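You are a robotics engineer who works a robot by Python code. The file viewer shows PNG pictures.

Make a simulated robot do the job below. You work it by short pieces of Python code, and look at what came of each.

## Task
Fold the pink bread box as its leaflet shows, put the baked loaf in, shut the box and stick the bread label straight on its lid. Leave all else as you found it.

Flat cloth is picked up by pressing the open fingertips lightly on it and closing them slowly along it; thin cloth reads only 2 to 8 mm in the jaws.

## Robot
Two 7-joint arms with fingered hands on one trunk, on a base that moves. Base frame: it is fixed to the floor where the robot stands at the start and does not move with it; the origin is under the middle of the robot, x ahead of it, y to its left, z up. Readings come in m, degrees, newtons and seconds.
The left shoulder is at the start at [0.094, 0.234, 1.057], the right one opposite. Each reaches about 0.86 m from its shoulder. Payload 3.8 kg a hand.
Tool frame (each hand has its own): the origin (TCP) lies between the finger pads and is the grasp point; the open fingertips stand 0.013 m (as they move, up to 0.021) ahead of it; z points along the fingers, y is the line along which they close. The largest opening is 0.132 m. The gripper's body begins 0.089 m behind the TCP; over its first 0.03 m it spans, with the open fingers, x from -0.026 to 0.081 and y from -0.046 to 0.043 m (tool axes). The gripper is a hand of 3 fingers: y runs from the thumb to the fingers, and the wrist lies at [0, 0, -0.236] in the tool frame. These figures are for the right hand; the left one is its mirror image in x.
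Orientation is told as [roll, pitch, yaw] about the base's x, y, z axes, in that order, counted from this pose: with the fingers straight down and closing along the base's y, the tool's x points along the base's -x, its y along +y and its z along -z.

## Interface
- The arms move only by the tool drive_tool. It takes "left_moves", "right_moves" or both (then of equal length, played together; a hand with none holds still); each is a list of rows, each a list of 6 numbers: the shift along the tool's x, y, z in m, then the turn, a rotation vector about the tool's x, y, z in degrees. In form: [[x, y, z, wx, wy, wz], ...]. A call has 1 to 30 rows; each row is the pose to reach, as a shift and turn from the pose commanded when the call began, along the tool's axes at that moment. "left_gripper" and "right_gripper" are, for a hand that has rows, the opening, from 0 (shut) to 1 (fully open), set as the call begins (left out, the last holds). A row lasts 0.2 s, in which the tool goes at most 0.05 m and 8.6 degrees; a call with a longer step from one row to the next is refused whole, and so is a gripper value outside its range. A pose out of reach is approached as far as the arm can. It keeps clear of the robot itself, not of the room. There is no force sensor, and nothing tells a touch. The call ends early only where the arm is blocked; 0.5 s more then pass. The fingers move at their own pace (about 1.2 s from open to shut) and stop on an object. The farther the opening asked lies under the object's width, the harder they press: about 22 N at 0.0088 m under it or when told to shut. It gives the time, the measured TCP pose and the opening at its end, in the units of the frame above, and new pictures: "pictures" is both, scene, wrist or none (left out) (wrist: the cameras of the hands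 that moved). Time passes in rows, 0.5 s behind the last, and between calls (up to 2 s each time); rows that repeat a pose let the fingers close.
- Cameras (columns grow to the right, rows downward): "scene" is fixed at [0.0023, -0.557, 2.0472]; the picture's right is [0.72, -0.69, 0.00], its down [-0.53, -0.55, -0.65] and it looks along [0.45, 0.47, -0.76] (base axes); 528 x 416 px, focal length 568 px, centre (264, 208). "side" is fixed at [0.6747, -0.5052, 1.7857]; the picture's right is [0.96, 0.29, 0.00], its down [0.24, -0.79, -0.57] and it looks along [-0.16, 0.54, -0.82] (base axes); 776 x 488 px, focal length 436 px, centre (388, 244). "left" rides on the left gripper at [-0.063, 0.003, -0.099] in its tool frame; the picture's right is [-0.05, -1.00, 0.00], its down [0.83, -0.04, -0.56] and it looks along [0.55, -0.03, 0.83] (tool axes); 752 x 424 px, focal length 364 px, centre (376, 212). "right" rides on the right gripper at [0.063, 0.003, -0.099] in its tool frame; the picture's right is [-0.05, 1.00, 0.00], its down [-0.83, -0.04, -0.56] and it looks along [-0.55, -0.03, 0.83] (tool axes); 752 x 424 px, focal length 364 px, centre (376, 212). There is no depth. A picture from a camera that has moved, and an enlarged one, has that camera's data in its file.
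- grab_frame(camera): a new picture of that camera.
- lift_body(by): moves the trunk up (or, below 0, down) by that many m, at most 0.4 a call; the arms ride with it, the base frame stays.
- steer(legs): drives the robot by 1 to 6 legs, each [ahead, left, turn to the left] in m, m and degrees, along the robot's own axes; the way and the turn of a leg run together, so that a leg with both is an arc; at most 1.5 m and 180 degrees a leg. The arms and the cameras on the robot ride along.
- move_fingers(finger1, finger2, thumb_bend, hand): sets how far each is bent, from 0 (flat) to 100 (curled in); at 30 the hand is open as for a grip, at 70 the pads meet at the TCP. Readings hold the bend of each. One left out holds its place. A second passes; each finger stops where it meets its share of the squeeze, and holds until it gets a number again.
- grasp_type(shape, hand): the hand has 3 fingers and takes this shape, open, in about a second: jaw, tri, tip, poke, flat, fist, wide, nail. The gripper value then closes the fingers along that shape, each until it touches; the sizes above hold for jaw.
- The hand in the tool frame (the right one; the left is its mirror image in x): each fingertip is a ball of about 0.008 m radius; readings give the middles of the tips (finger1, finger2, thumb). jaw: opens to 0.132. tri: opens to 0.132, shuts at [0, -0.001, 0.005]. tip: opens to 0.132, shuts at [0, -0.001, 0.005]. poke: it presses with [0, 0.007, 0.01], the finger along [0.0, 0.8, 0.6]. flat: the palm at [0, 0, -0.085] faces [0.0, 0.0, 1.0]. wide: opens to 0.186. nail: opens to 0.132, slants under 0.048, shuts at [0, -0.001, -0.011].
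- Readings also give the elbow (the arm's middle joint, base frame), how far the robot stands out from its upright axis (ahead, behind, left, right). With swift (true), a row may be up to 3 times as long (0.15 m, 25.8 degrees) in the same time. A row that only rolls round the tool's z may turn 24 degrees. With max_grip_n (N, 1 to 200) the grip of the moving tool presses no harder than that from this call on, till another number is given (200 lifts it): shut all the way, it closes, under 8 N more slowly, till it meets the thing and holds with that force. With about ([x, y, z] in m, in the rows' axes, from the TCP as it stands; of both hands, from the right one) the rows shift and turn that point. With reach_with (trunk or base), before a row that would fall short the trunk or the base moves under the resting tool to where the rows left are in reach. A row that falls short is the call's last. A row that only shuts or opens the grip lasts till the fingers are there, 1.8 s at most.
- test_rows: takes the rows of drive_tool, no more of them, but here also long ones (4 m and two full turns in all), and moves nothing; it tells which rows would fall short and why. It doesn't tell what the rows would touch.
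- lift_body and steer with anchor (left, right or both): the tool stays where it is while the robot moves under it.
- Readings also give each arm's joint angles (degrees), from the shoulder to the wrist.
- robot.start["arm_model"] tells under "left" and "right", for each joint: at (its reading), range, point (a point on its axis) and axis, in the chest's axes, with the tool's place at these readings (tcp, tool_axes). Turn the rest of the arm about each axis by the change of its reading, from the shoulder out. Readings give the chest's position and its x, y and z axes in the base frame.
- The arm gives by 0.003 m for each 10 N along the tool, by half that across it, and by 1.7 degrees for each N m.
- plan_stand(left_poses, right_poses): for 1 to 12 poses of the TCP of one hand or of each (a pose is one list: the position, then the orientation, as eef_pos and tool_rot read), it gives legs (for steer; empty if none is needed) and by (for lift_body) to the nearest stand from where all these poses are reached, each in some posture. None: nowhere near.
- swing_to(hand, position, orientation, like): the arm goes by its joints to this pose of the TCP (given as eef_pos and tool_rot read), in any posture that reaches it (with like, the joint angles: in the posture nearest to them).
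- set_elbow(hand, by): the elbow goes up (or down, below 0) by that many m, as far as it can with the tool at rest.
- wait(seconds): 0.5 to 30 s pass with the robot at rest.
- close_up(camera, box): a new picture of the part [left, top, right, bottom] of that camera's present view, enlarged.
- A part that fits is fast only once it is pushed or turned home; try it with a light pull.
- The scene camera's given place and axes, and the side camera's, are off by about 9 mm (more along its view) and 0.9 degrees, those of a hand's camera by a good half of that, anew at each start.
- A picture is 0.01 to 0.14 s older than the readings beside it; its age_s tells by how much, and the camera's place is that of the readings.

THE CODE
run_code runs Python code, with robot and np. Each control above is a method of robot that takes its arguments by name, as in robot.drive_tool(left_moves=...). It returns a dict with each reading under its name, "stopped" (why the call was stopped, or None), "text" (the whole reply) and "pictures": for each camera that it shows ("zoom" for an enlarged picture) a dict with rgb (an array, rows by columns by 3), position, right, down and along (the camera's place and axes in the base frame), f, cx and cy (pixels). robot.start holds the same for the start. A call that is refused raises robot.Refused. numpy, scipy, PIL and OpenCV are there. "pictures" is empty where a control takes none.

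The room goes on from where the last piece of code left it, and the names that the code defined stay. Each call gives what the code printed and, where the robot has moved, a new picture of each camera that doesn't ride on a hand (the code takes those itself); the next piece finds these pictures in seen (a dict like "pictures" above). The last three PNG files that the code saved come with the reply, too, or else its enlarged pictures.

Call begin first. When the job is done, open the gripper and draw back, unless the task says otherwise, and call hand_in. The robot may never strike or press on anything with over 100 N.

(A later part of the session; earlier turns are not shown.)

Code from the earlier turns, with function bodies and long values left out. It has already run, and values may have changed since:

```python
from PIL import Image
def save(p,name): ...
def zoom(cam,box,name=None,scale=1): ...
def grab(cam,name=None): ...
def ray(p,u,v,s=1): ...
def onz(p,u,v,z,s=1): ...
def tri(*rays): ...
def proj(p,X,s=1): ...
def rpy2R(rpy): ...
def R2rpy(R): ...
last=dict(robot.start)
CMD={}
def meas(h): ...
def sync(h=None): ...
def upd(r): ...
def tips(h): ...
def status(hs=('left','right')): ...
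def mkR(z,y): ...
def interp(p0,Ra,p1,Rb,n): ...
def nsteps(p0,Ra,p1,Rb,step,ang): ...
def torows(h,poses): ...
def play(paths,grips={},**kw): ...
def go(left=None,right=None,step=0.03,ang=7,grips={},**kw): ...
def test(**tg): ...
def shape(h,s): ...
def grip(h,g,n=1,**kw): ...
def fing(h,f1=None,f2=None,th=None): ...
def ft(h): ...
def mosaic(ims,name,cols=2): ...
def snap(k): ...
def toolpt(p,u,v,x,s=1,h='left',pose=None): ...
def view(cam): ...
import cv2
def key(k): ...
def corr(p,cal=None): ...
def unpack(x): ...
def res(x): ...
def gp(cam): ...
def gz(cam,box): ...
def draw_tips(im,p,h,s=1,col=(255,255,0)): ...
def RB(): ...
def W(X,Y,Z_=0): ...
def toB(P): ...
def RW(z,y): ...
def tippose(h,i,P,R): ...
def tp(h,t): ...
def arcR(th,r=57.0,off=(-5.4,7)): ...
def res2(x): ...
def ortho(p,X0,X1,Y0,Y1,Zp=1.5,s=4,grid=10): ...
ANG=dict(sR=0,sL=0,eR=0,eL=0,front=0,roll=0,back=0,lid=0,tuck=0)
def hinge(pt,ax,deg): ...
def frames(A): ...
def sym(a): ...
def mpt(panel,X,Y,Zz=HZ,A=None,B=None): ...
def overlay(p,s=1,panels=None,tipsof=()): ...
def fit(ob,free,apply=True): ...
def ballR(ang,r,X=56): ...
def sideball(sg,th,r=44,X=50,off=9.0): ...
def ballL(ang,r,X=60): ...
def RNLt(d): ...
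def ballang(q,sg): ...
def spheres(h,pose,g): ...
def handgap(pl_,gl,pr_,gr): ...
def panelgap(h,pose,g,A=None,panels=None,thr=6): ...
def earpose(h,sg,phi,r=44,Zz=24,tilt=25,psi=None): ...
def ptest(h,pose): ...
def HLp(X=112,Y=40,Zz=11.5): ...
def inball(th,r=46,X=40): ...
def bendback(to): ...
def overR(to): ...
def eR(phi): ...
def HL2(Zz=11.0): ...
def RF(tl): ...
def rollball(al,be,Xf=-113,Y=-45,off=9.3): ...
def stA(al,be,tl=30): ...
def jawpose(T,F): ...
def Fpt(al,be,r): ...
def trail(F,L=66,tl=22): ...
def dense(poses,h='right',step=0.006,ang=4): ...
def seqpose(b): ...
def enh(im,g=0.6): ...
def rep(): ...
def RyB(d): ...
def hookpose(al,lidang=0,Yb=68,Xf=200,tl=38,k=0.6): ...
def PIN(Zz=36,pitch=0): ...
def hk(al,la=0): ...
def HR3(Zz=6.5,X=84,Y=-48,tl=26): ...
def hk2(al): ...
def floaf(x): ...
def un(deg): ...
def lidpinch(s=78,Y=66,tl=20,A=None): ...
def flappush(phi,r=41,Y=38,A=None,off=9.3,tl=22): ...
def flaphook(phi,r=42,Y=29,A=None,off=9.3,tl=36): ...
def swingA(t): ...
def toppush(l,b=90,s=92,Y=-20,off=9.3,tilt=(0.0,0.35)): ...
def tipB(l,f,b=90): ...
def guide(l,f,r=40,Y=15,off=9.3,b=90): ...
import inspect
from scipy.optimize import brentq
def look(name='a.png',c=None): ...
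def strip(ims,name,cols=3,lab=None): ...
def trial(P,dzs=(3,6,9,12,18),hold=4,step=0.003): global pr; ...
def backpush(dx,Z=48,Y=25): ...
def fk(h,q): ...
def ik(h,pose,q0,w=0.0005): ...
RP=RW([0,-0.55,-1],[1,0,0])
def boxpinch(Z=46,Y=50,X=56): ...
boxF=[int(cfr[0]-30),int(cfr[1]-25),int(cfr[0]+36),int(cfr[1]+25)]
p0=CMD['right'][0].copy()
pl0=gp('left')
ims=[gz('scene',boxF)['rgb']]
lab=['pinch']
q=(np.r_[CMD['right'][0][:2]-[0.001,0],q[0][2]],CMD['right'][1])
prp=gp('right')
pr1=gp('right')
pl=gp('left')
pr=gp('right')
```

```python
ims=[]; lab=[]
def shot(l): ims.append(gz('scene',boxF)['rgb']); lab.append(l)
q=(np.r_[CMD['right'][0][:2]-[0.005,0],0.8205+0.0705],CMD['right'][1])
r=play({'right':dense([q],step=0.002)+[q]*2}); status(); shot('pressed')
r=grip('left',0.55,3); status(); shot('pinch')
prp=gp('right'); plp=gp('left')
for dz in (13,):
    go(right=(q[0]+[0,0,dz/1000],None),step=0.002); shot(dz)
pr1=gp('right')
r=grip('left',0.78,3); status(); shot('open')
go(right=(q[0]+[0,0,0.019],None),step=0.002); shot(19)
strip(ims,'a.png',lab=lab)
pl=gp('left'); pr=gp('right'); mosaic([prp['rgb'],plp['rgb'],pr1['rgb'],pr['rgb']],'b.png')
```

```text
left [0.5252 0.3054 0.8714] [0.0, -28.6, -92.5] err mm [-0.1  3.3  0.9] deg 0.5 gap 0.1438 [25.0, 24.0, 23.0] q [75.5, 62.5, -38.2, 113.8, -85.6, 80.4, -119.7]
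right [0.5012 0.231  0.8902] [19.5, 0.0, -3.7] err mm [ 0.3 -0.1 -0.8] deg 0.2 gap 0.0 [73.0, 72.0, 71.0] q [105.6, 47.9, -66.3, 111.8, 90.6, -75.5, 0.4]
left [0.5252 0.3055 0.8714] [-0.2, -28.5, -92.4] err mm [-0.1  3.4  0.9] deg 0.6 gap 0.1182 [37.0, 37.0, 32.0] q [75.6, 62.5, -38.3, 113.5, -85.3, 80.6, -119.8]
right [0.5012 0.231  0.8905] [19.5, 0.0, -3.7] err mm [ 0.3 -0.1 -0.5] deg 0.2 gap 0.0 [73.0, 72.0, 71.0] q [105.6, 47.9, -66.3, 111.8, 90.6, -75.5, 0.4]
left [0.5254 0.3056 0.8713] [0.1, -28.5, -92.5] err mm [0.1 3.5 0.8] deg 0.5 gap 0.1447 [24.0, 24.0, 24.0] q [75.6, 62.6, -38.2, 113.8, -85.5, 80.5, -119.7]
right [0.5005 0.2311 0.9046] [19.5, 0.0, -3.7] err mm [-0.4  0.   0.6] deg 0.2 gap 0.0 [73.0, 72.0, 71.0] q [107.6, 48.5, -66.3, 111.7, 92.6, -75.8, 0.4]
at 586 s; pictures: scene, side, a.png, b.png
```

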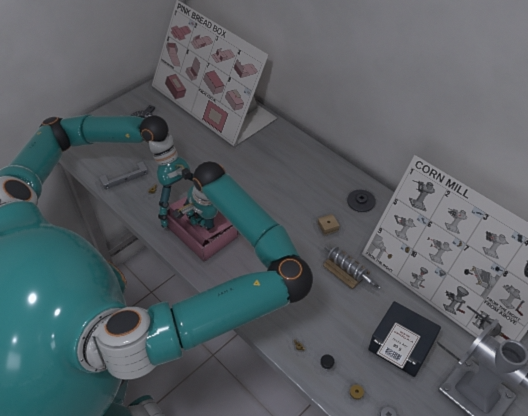

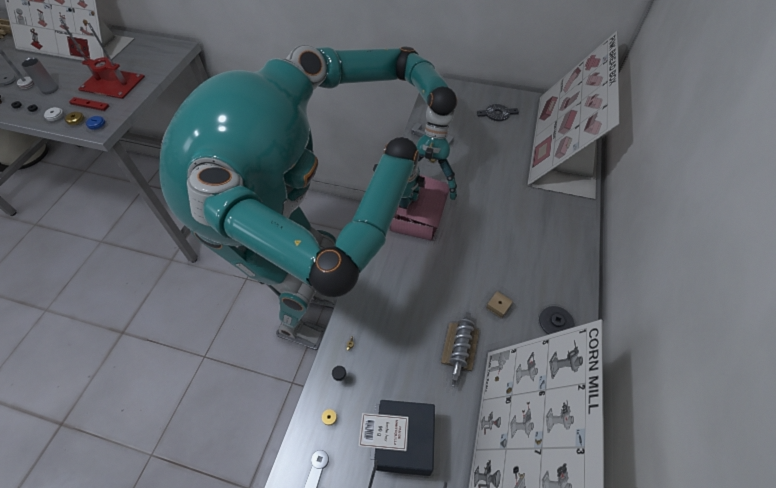

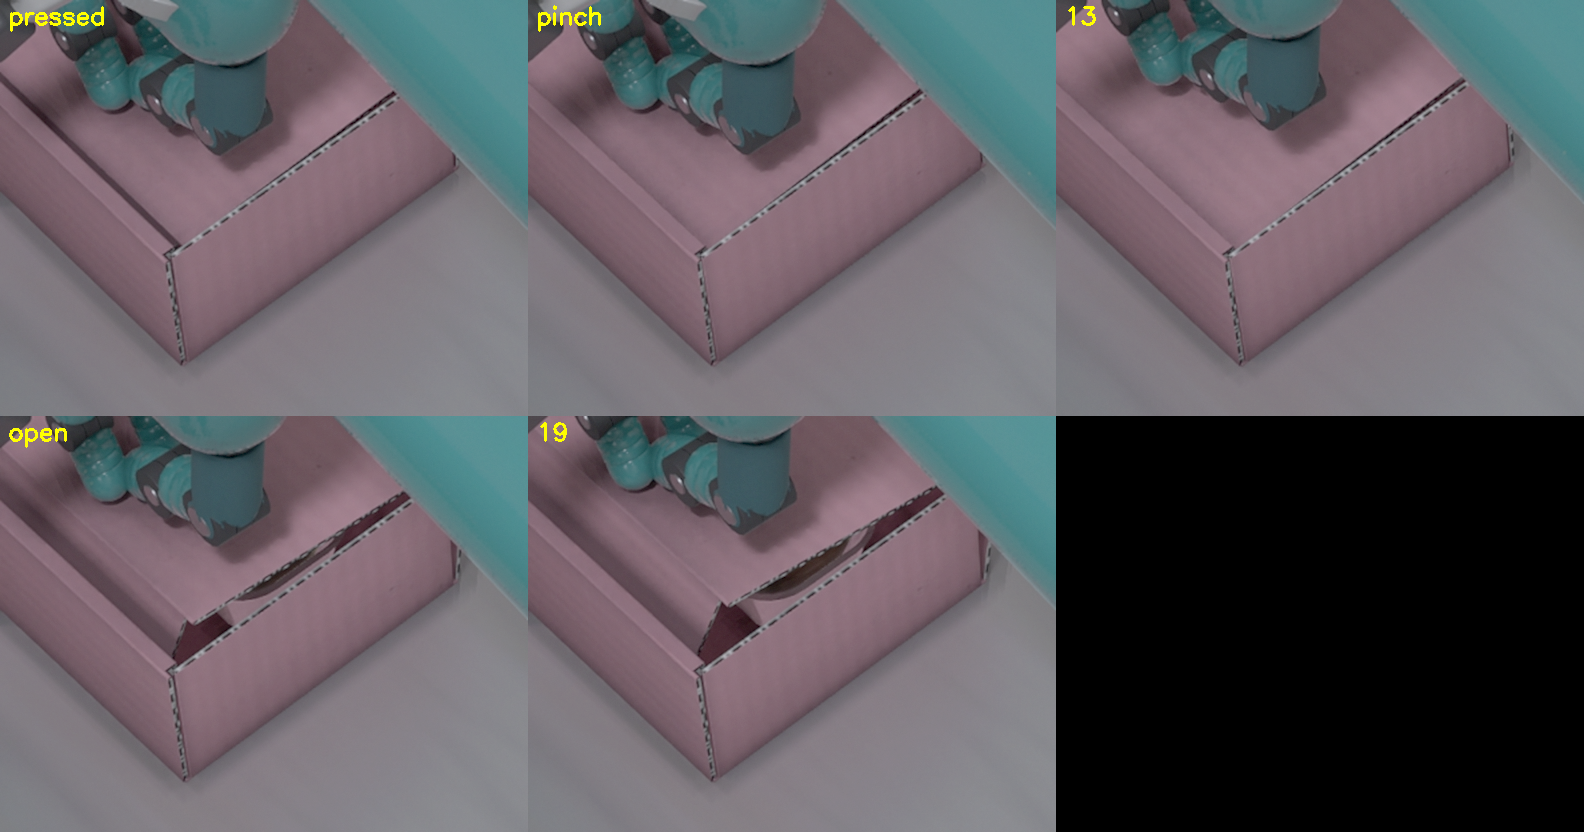

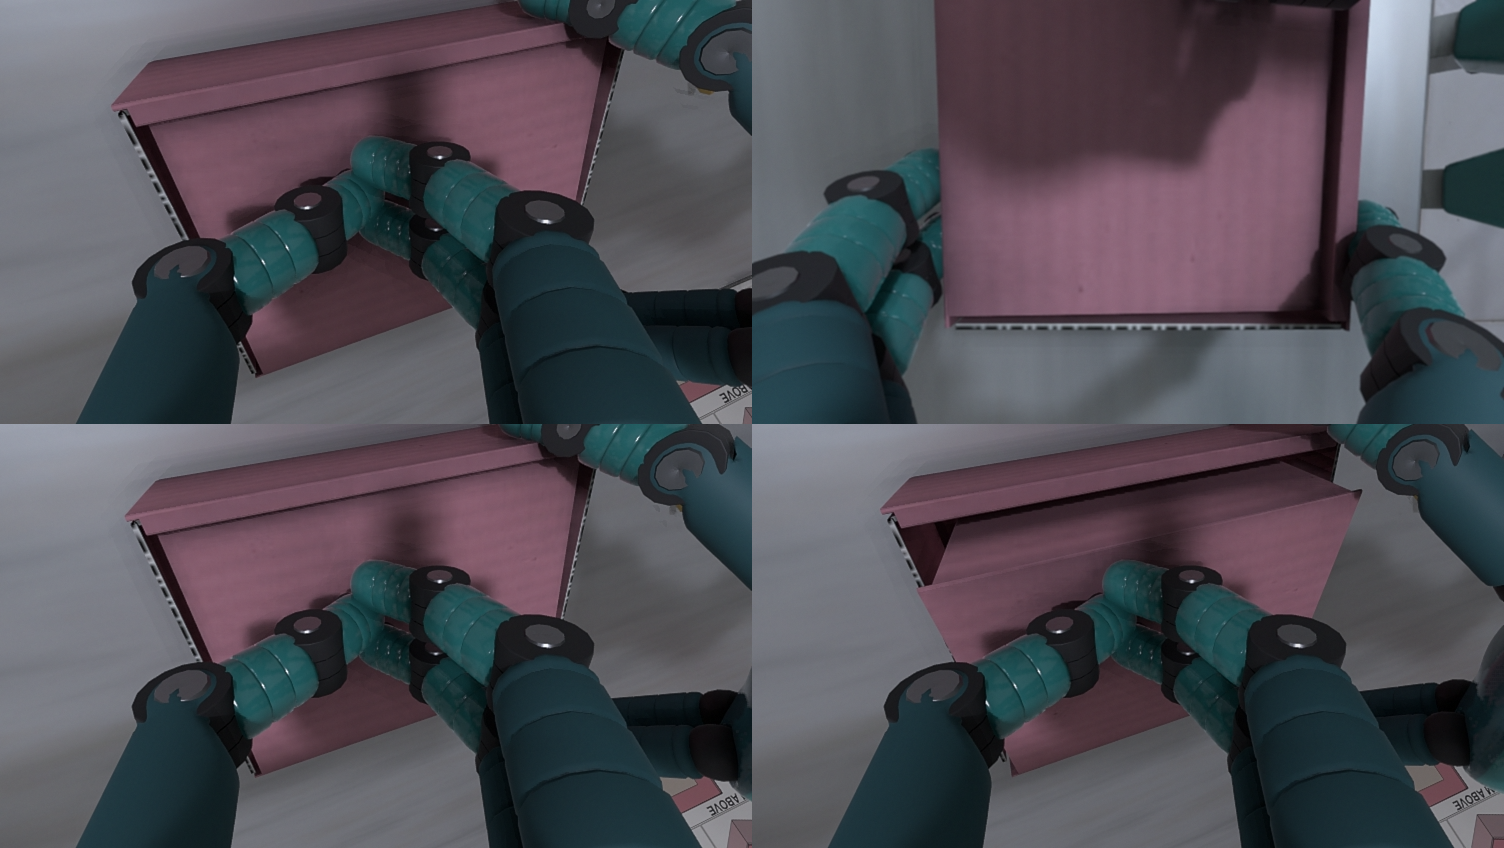

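```python
for i,b in enumerate(([150,5,270,100],[150,55,270,150])):
    z=gz('scene',b); Image.fromarray(cv2.resize(enh(z['rgb']),None,fx=2.5,fy=2.5,interpolation=cv2.INTER_CUBIC)).save('ab'[i]+'.png')
import os,glob
print(sorted(glob.glob('*.png'))[:100])
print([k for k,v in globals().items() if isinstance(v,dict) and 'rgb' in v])
```

```text
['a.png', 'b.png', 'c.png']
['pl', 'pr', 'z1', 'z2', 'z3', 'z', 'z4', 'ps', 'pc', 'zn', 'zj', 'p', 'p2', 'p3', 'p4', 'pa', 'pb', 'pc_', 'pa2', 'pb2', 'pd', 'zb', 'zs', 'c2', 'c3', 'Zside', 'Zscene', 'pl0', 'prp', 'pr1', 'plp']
at 586 s; pictures: a.png, b.png
```

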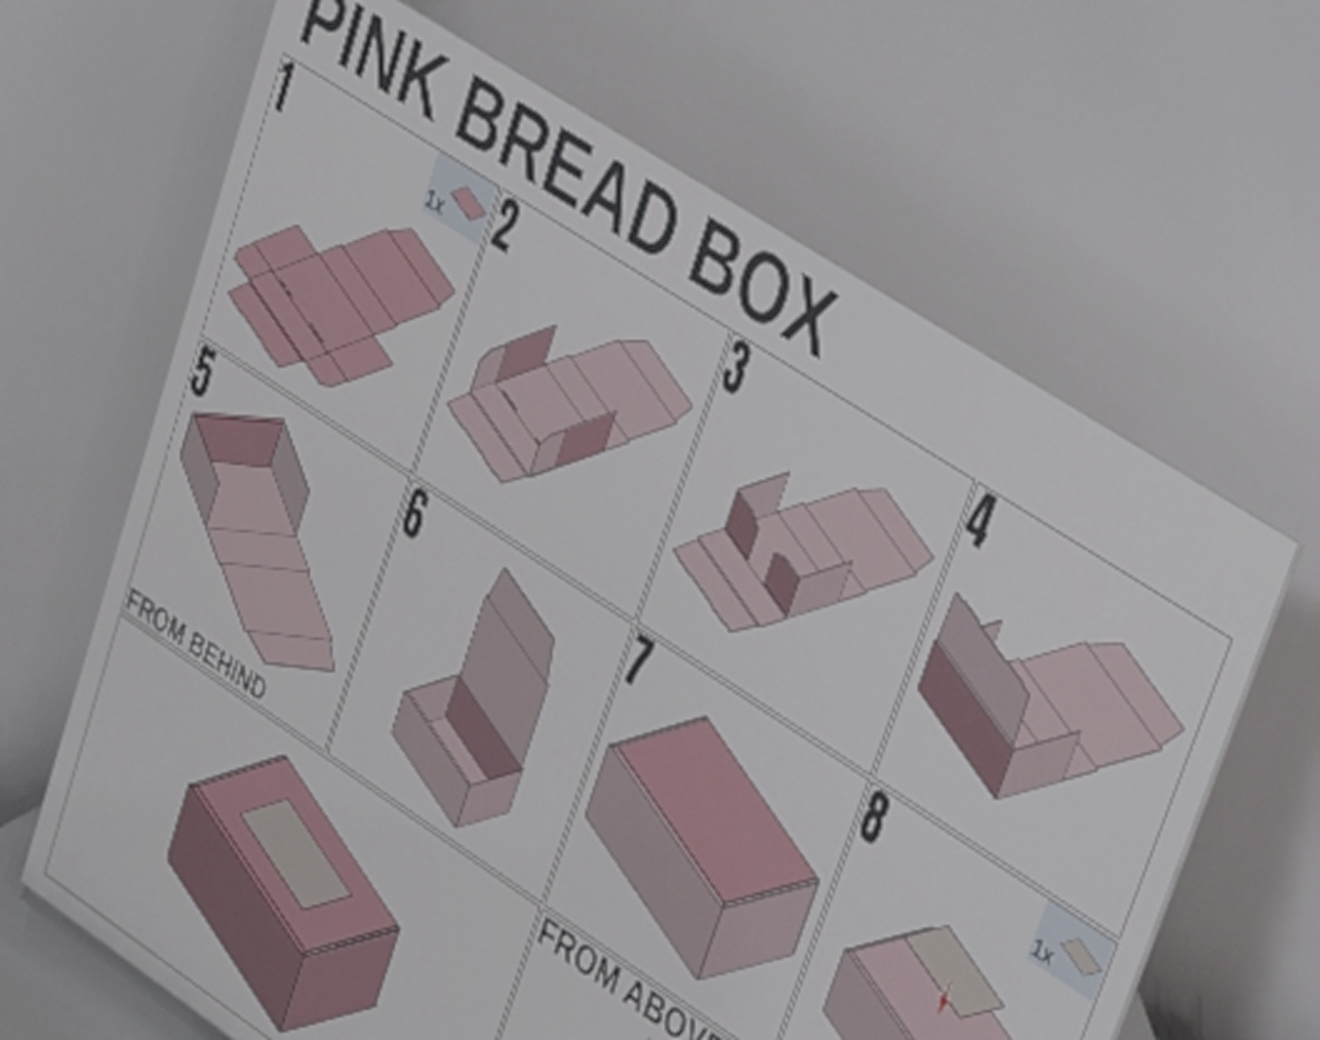

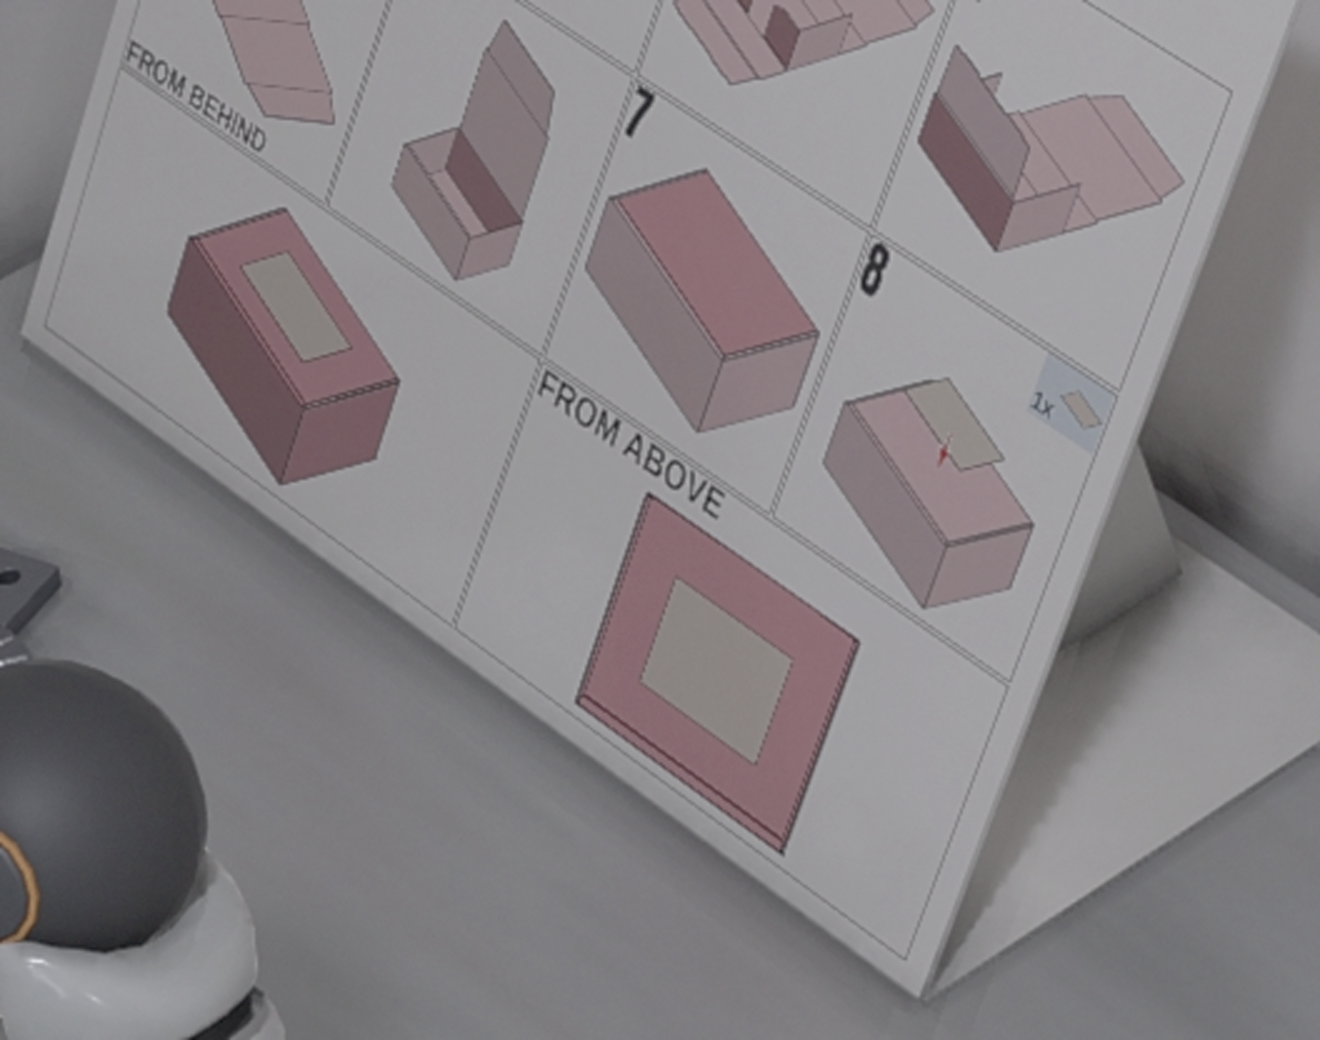

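```python
ob=[(pr,('front',-62.5,-82),(129,89)),(pr,('front',-4,-82),(162,53)),(pr,('lid',286,-77.5),(167,164)),(pr,('lid',286,77.5),(609,66)),(pr,('lid',174,-77.5),(260,351))]
fit(ob,['x','y','yaw','back','lid'])
print(toB(CMD['right'][0]),toB(toppush(ANG['lid'],b=ANG['back'],s=92)[0]),toB(CMD['left'][0]))
for b,l in ((82,80),(82,76),(82,73),(90,70),(90,66)):
    f=brentq(lambda f:tipB(l,f,b)[0]-2.2,60,130); print(b,l,round(f,1),tipB(l,f,b).round(1),toB(toppush(l,b=b,s=90)[0]).round(1),handgap(CMD['left'],1,toppush(l,b=b,s=90),0))
mosaic([pr['rgb'],overlay(pr)],'b.png')
```

```text
{'x': 465.9, 'y': 252.8, 'yaw': -0.9, 'back': 81.5, 'lid': 89.6} res mm [ 0.4 -0.2 -0.6  0.3 -1.3 -0.7 -0.1  1.1  1.3 -0.6]
[ 35.2908 -21.1555  89.5   ] [ 45.8847 -23.681   86.0407] [58.5552 50.2546 50.    ]
82 80 92.0 [ 2.2  0.  45.3] [ 52.1 -23.7  99.3] (21.1, 'cam', 'f22')
82 76 92.8 [ 2.2  0.  53.5] [ 54.8 -23.7 105. ] (18.9, 'cam', 'f22')
82 73 93.0 [ 2.2  0.  59.8] [ 57.1 -23.7 109.1] (17.9, 'cam', 'f22')
90 70 102.0 [ 2.2  0.  48.1] [ 45.1 -23.7 102.8] (19.7, 'cam', 'f22')
90 66 102.7 [ 2.2  0.  55.8] [ 48.1 -23.7 108.4] (17.5, 'cam', 'f22')
at 586 s; pictures: b.png
```

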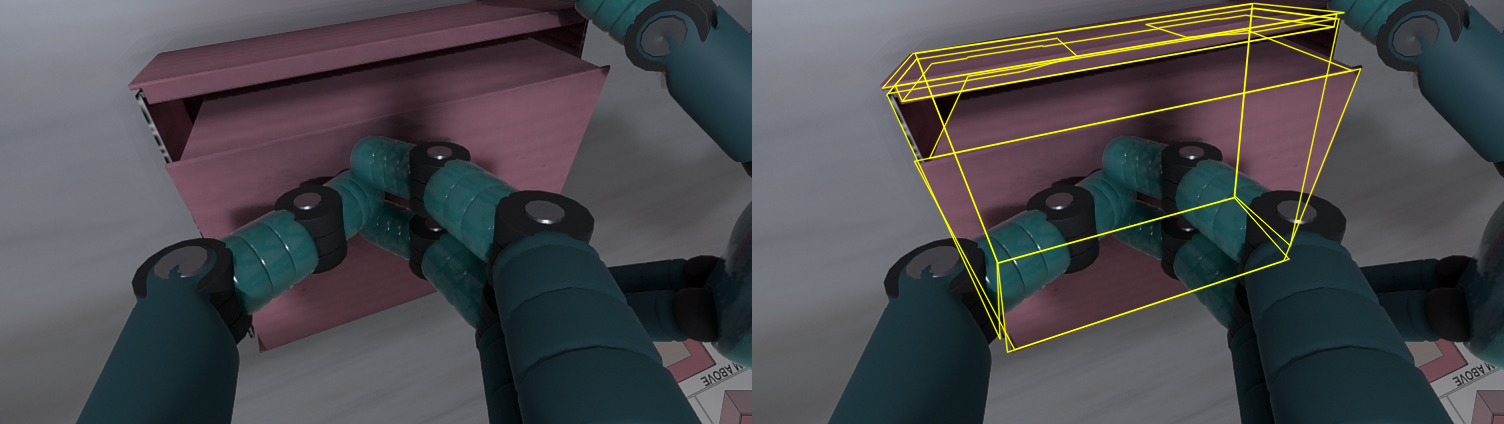

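```python
for b,l in ((82,80),(82,76),(78,80),(90,68)):
    print(b,l,panelgap('left',CMD['left'],1,dict(ANG,back=b,lid=l,tuck=93),panels=['lid','tuck'],thr=20))
ims=[]; lab=[]
R0=CMD['right'][1]
P=[(toppush(l,b=b,s=92)[0],R0) for b,l in ((81.5,88.5),(81,84),(80,80))]
r=play({'right':dense(P,step=0.003)}); status(); shot('up')
pr=gp('right'); look(); mosaic([pr['rgb'],overlay(pr)],'b.png')
```

```text
82 80 {'lid': (-1.5, 'f21'), 'tuck': (1.0, 'th2')}
82 76 {'lid': (-2.1, 'th2'), 'tuck': (0.1, 'th2')}
78 80 {'lid': (-4.2, 'f21'), 'tuck': (3.4, 'th2')}
90 68 {'lid': (-7.4, 'th2'), 'tuck': (-4.8, 'th2')}
left [0.5254 0.3055 0.8713] [0.1, -28.5, -92.5] err mm [0.1 3.4 0.8] deg 19.6 gap 0.1448 [24.0, 24.0, 24.0] q [75.6, 62.6, -38.2, 113.7, -85.5, 80.5, -119.7]
right [0.519  0.2288 0.9218] [19.5, 0.0, -3.7] err mm [-0.1  0.5 -1.3] deg 19.8 gap 0.0 [73.0, 72.0, 71.0] q [108.9, 48.6, -64.7, 107.6, 95.2, -77.8, -3.2]
at 588 s; pictures: scene, side, a.png, b.png
```

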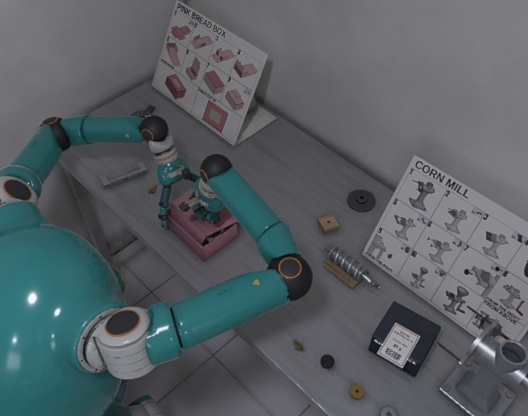

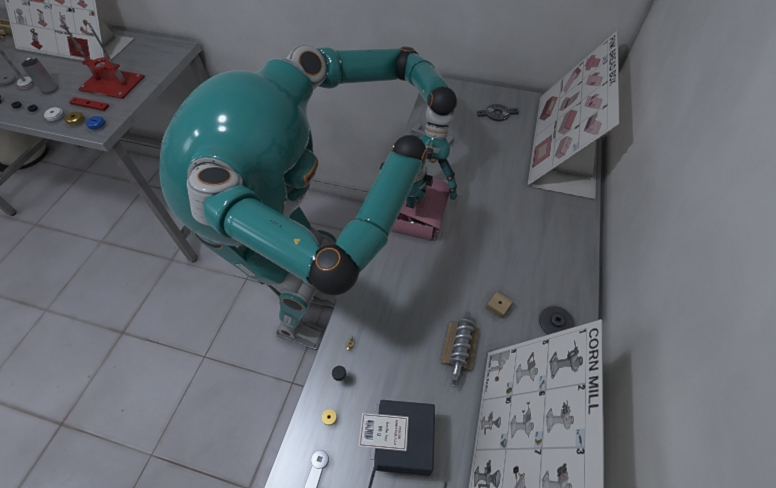

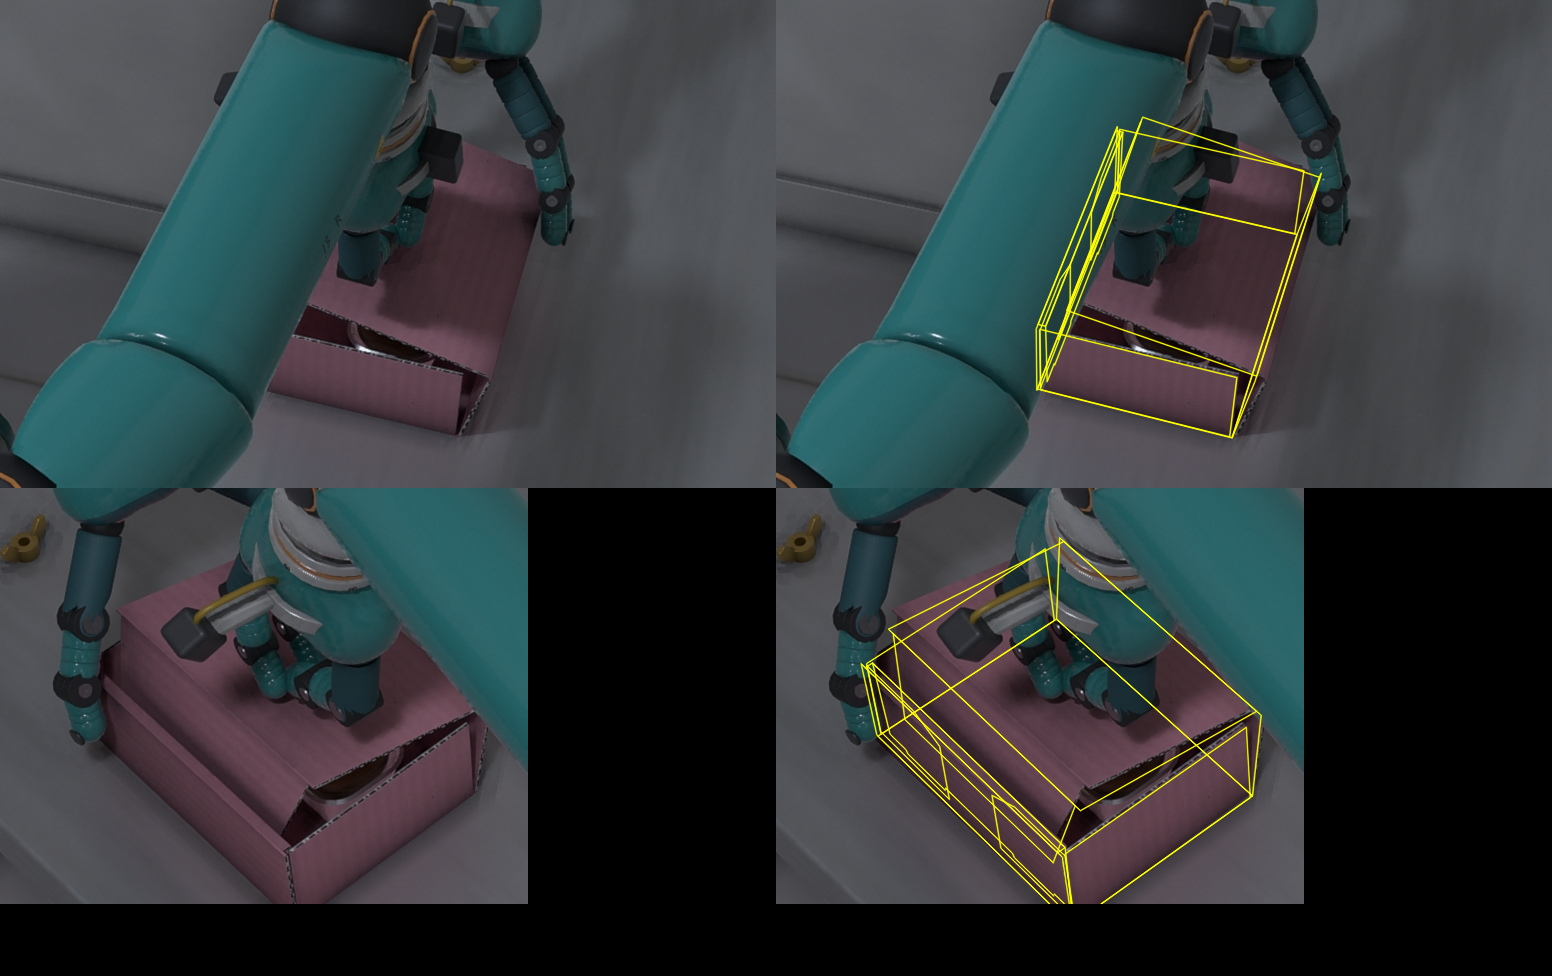

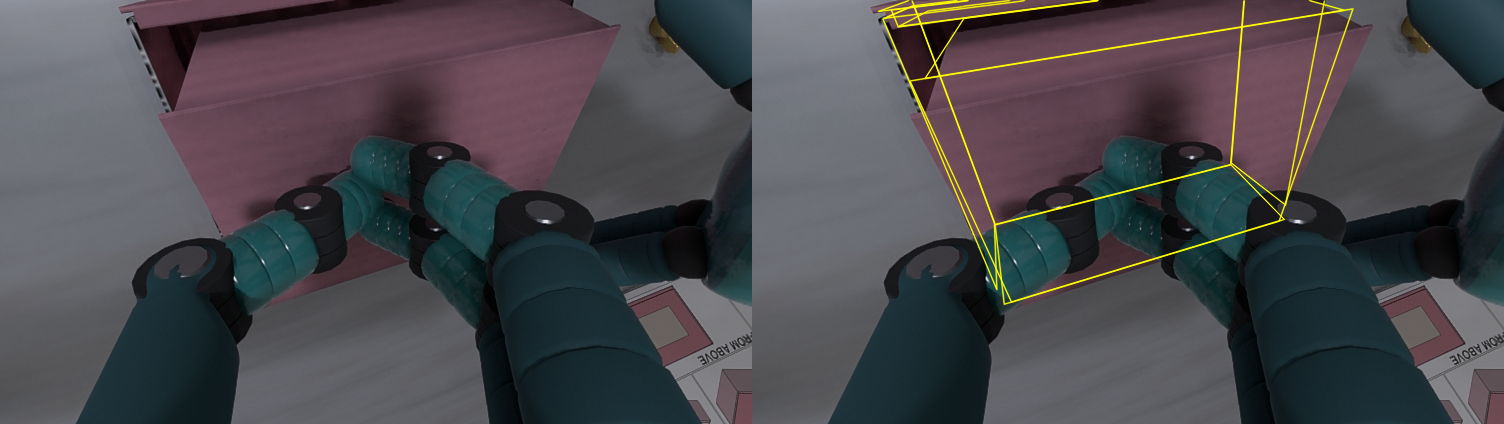

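```python
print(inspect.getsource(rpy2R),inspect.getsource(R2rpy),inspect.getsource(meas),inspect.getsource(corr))
RR=R0.copy(); R0=np.diag([-1.,1,-1]); status()
pr=gp('right')
ob=[(pr,('front',-62.5,-82),(119,7)),(pr,('lid',286,-77.5),(159,116)),(pr,('lid',286,77.5),(620,26)),(pr,('tuck',337,-61.3),(201,32))]
fit(ob,['back','lid','tuck'])
print(tipB(ANG['lid'],ANG['tuck'],ANG['back']))
z=gz('scene',boxF); Image.fromarray(cv2.resize(enh(z['rgb']),None,fx=2,fy=2,interpolation=cv2.INTER_CUBIC)).save('a.png'); mosaic([pr['rgb'],overlay(pr),overlay(z)],'b.png')
```

```text
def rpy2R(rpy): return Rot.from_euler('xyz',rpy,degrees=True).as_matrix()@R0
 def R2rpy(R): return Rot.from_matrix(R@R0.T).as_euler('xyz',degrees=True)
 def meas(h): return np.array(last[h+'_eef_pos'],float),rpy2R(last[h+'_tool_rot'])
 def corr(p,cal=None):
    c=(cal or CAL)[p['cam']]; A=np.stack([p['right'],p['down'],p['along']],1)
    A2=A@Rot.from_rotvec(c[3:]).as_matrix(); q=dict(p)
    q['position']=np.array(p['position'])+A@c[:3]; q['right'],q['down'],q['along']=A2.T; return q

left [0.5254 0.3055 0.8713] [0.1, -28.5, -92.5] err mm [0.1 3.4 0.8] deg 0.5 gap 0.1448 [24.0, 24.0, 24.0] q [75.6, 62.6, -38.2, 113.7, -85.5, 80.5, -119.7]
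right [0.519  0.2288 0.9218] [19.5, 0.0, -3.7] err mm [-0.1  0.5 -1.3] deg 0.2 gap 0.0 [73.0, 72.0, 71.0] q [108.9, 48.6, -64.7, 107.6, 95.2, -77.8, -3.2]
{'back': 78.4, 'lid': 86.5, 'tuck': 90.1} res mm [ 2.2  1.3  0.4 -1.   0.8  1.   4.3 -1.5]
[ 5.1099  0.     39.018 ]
at 588 s; pictures: a.png, b.png
```

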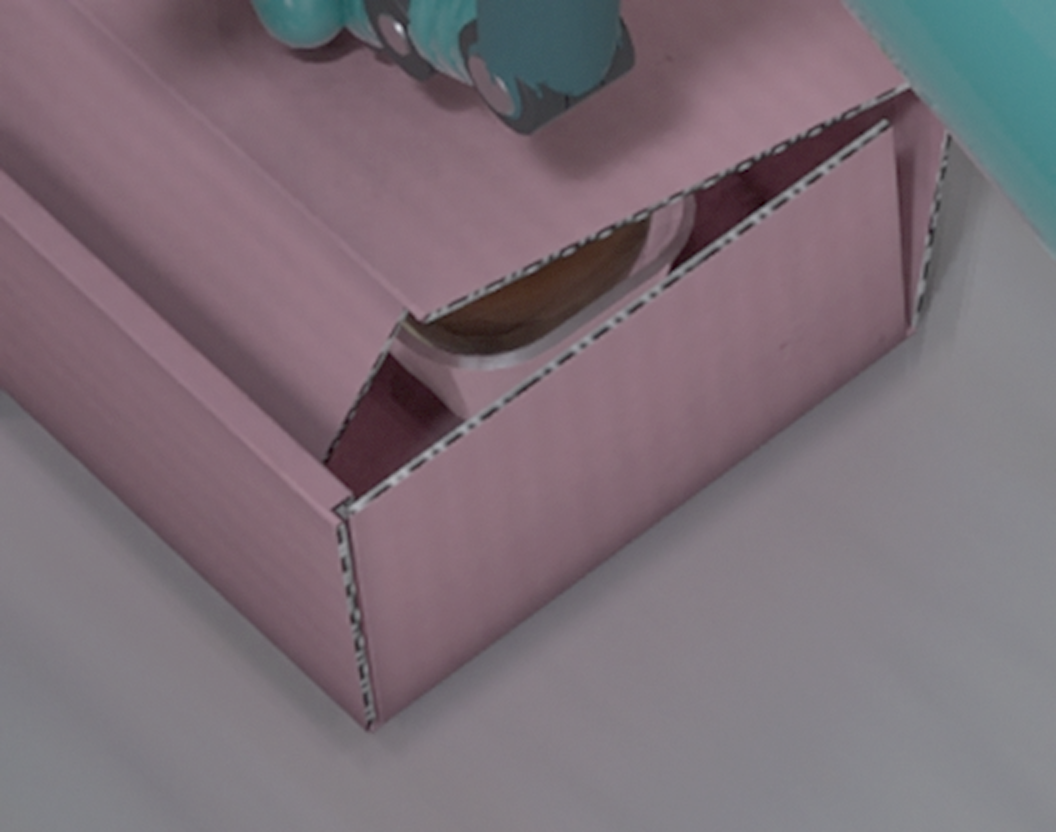

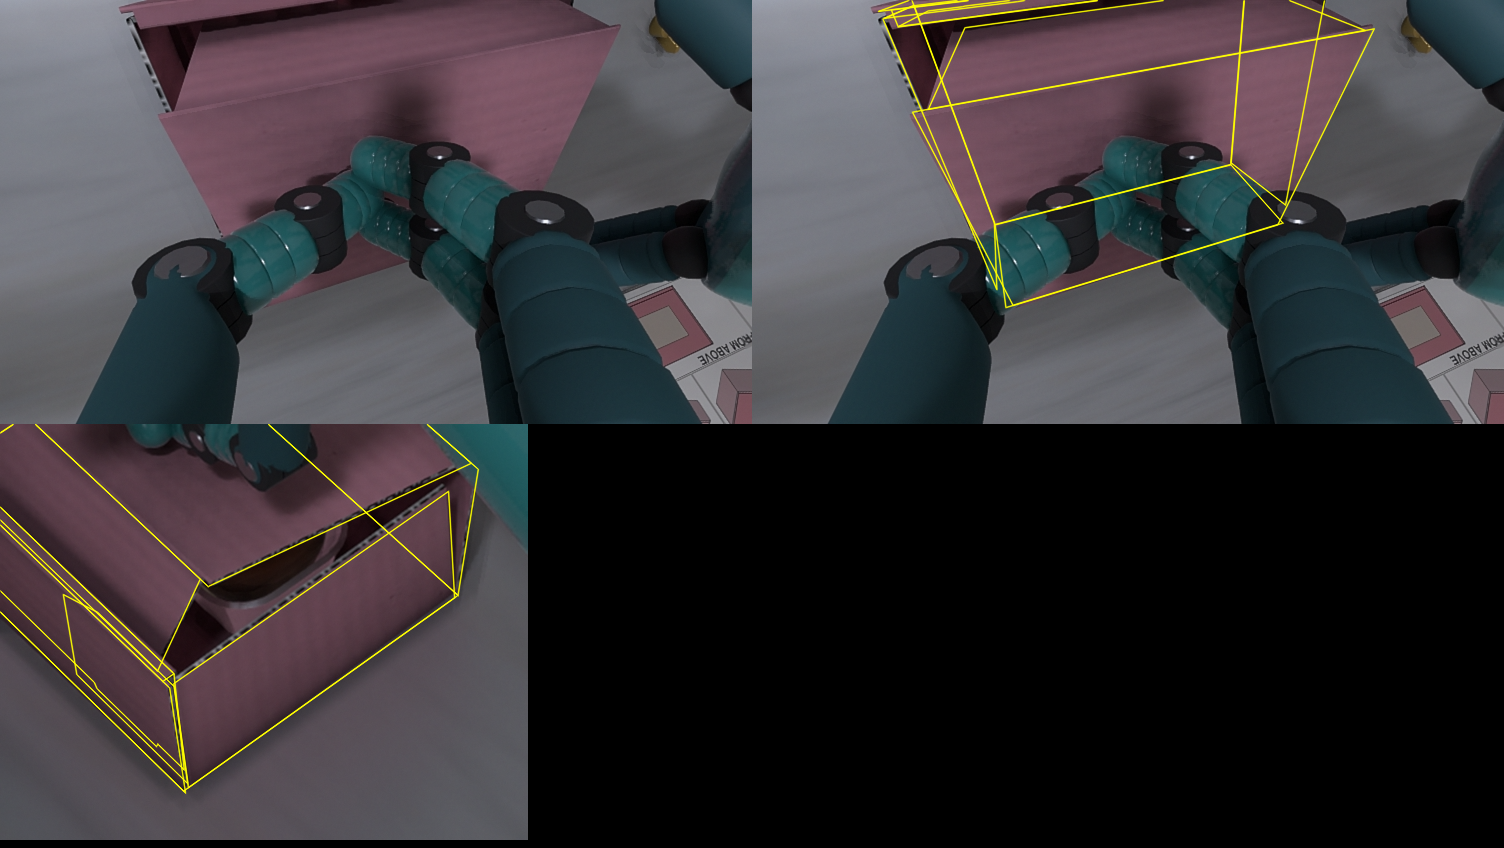

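```python
ims=[];lab=[]; shot('now')
r=grip('left',0.92,3); shot('left open')
go(right=(CMD['right'][0]+[0.004,0,0.010],None),step=0.003); shot('+10')
upd(robot.wait(seconds=5)); shot('5s')
strip(ims,'a.png',cols=2,lab=lab); status()
pl=gp('left'); pr=gp('right'); mosaic([pl['rgb'],overlay(pl),pr['rgb'],overlay(pr)],'b.png')
```

```text
left [0.5254 0.3055 0.8713] [0.1, -28.5, -92.5] err mm [0.1 3.4 0.8] deg 0.5 gap 0.1703 [12.0, 12.0, 0.0] q [75.6, 62.6, -38.2, 113.8, -85.5, 80.5, -119.7]
right [0.5239 0.2281 0.9325] [19.5, 0.0, -3.7] err mm [ 0.8 -0.2 -0.6] deg 0.2 gap 0.0 [73.0, 72.0, 71.0] q [109.8, 48.4, -64.0, 106.3, 96.3, -78.8, -4.0]
at 595 s; pictures: scene, side, a.png, b.png
```

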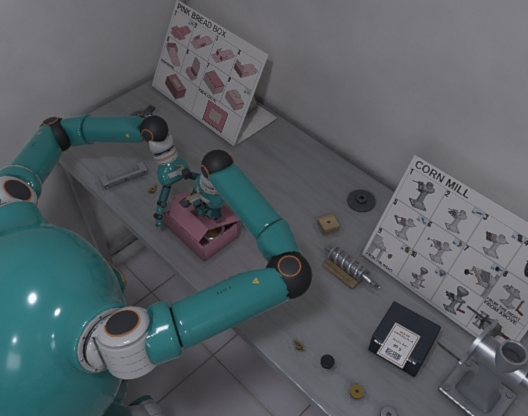

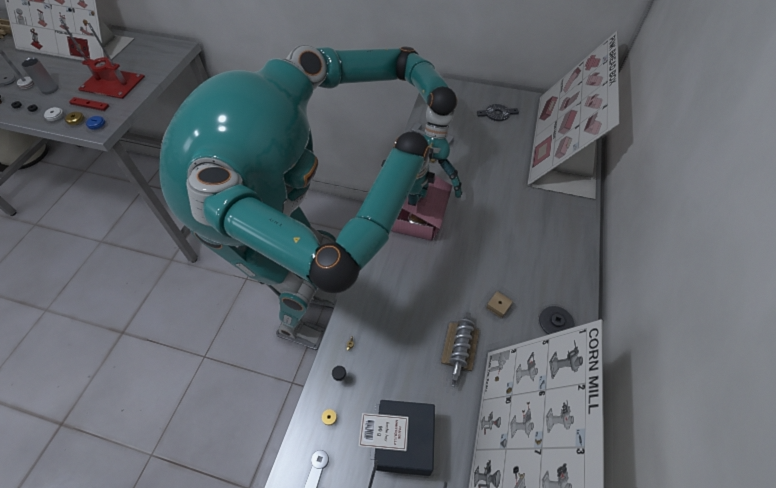

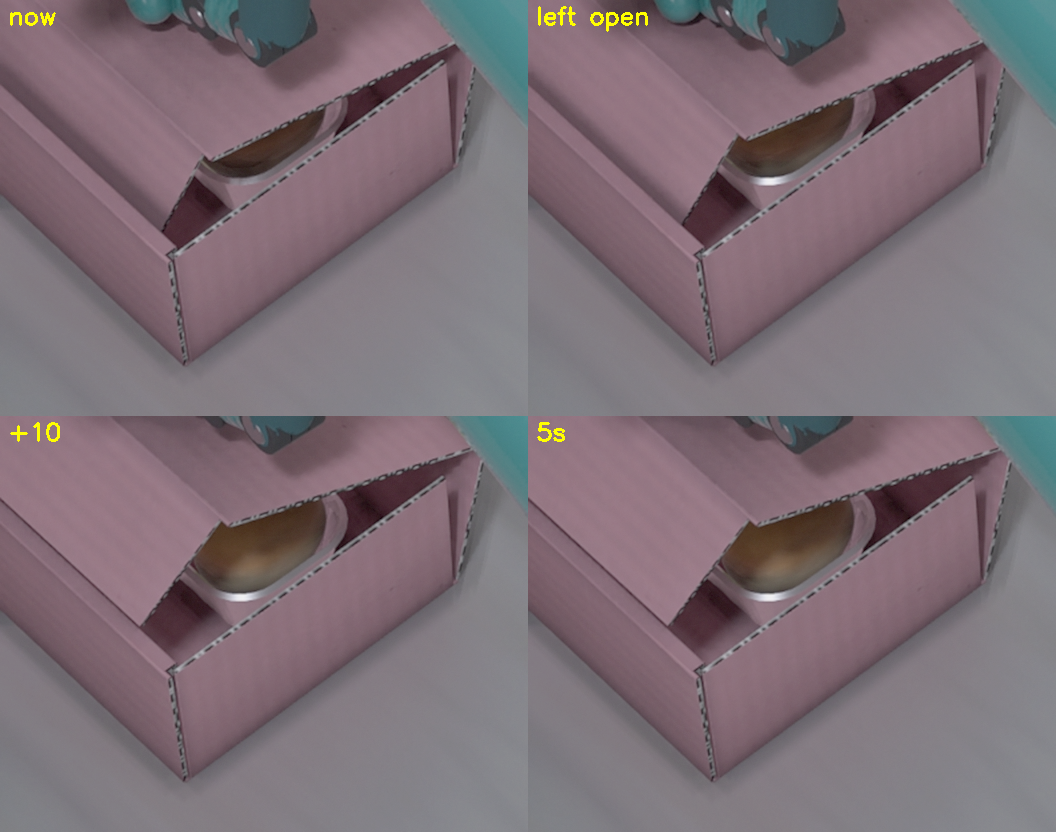

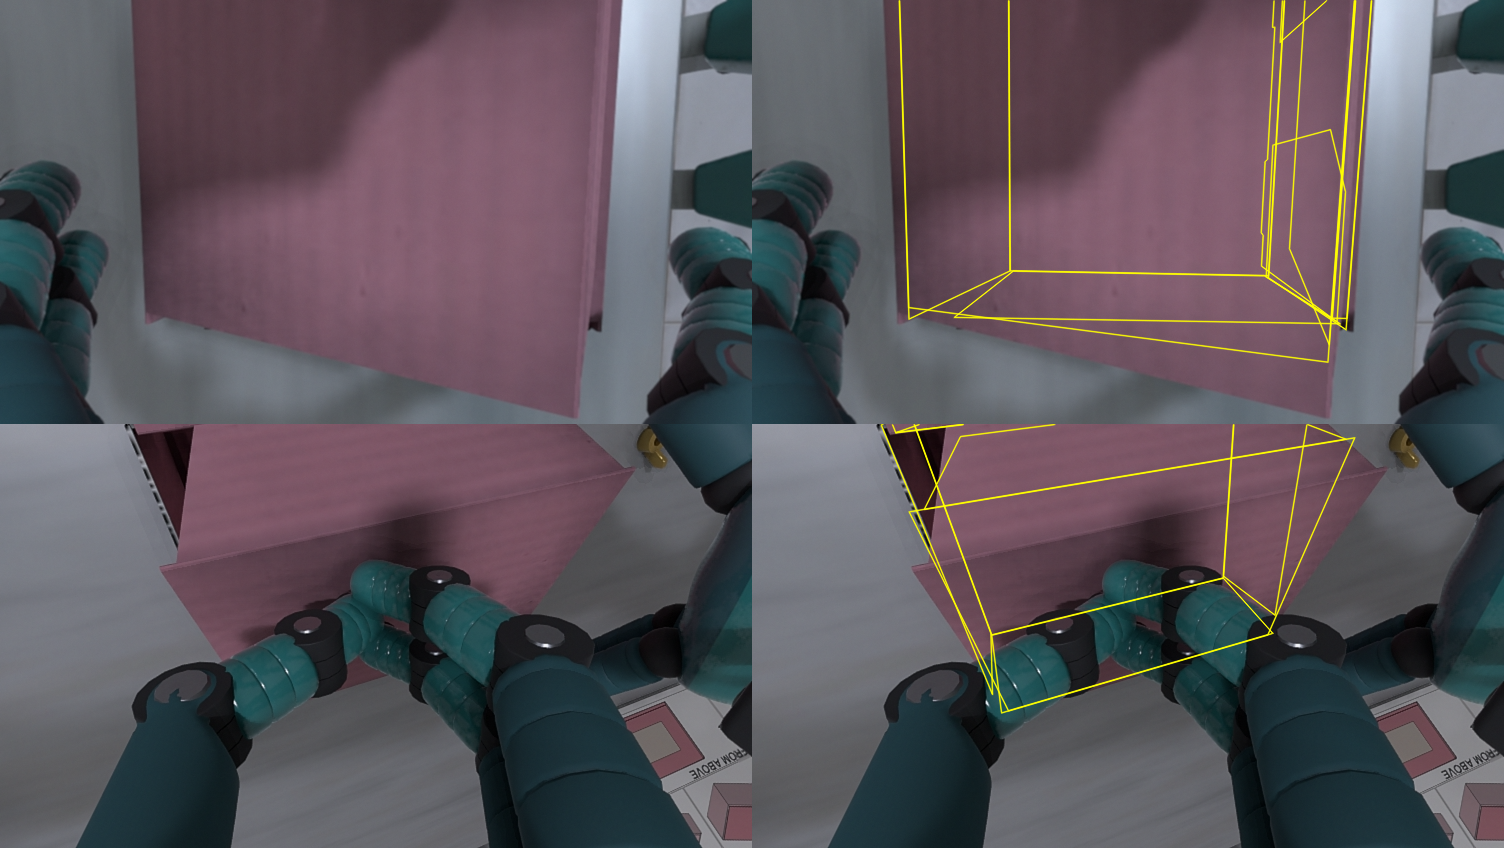

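```python
pL=CMD['left'][0].copy()
r=play({'left':dense([(pL+[0,0.07,0.012],RP),(pL+[0,0.11,0.09],RP)],'left',0.012,7)}); status()
P=[(toppush(l,b=b,s=92)[0],RR) for b,l in ((73,77),(69,73),(65,69),(61,65),(57,61),(53,57))]
for q in P: print(toB(q[0]).round(1),handgap(CMD['left'],1,q,0),end=' ')
test(right=P)
for q,(b,l) in zip(P,((73,77),(69,73),(65,69),(61,65),(57,61),(53,57))): print(panelgap('right',q,0,dict(ANG,back=b,lid=l,tuck=82)))
```

```text
left [0.5254 0.4143 0.9622] [0.2, -28.5, -92.6] err mm [0.1 2.2 1.7] deg 0.6 gap 0.1703 [12.0, 12.0, 0.0] q [74.4, 79.2, -26.5, 109.6, -67.6, 88.3, -131.9]
right [0.5238 0.2281 0.9325] [19.5, 0.0, -3.7] err mm [ 0.7 -0.2 -0.6] deg 0.2 gap 0.0 [73.0, 72.0, 71.0] q [109.8, 48.4, -64.1, 106.3, 96.3, -78.8, -4.0]
[ 68.9 -23.7 114.7] (137.9, 'f10', 'f22') [ 81.1 -23.7 123.3] (136.4, 'f10', 'f22') [ 94.4 -23.7 130.3] (135.3, 'f10', 'f21') [108.8 -23.7 135.7] (135.0, 'f10', 'f21') [123.9 -23.7 139.2] (135.4, 'f10', 'f11') [139.6 -23.7 140.9] (134.7, 'f10', 'f11') every row is in reach
right fingertips at the last pose, as now bent (base frame): [[0.593, 0.231, 0.958], [0.617, 0.23, 0.958], [0.605, 0.223, 0.957]]
{'lid': (0.0, 'f10')}
{'lid': (0.1, 'f10')}
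{'lid': (0.1, 'f10')}
{'lid': (0.1, 'f10')}
{'lid': (0.1, 'f10')}
{'lid': (0.2, 'f10')}
at 599 s; pictures: scene, side
```

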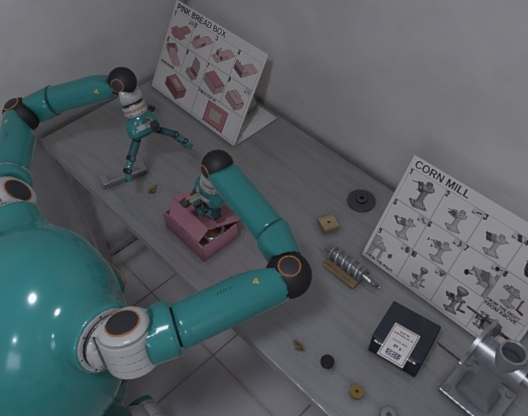

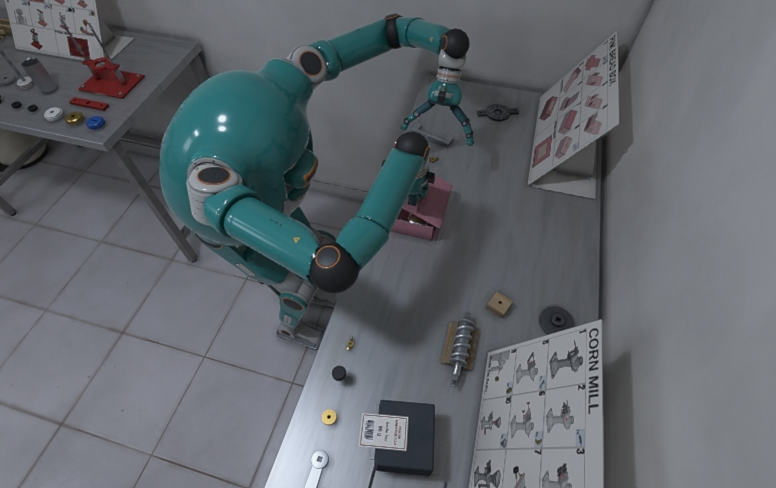

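```python
r=play({'right':dense(P+[(P[-1][0]+[0.02,0,0.02],RR)],step=0.005)}); status()
c=W(80,0,80); ims=[]
for cam,w in (('side',70),('scene',55)):
    p=gp(cam); u,v=proj(p,c); z=gz(cam,[int(u-w),int(v-w*0.75),int(u+w),int(v+w*0.75)]); globals()['Z'+cam]=z
Image.fromarray(cv2.resize(enh(Zside['rgb']),None,fx=2,fy=2,interpolation=cv2.INTER_CUBIC)).save('a.png')
Image.fromarray(cv2.resize(enh(Zscene['rgb']),None,fx=2,fy=2,interpolation=cv2.INTER_CUBIC)).save('b.png')
```

```text
left [0.5258 0.4141 0.9623] [0.1, -28.5, -92.6] err mm [0.5 2.  1.8] deg 0.6 gap 0.1703 [12.0, 12.0, 0.0] q [74.4, 79.1, -26.6, 109.5, -67.6, 88.4, -131.9]
right [0.625  0.2269 0.9818] [19.5, 0.0, -3.7] err mm [-0.1 -0.1  0.4] deg 0.2 gap 0.0 [73.0, 72.0, 71.0] q [115.8, 41.8, -63.0, 78.0, 100.9, -85.6, -23.3]
at 605 s; pictures: scene, side, a.png, b.png
```

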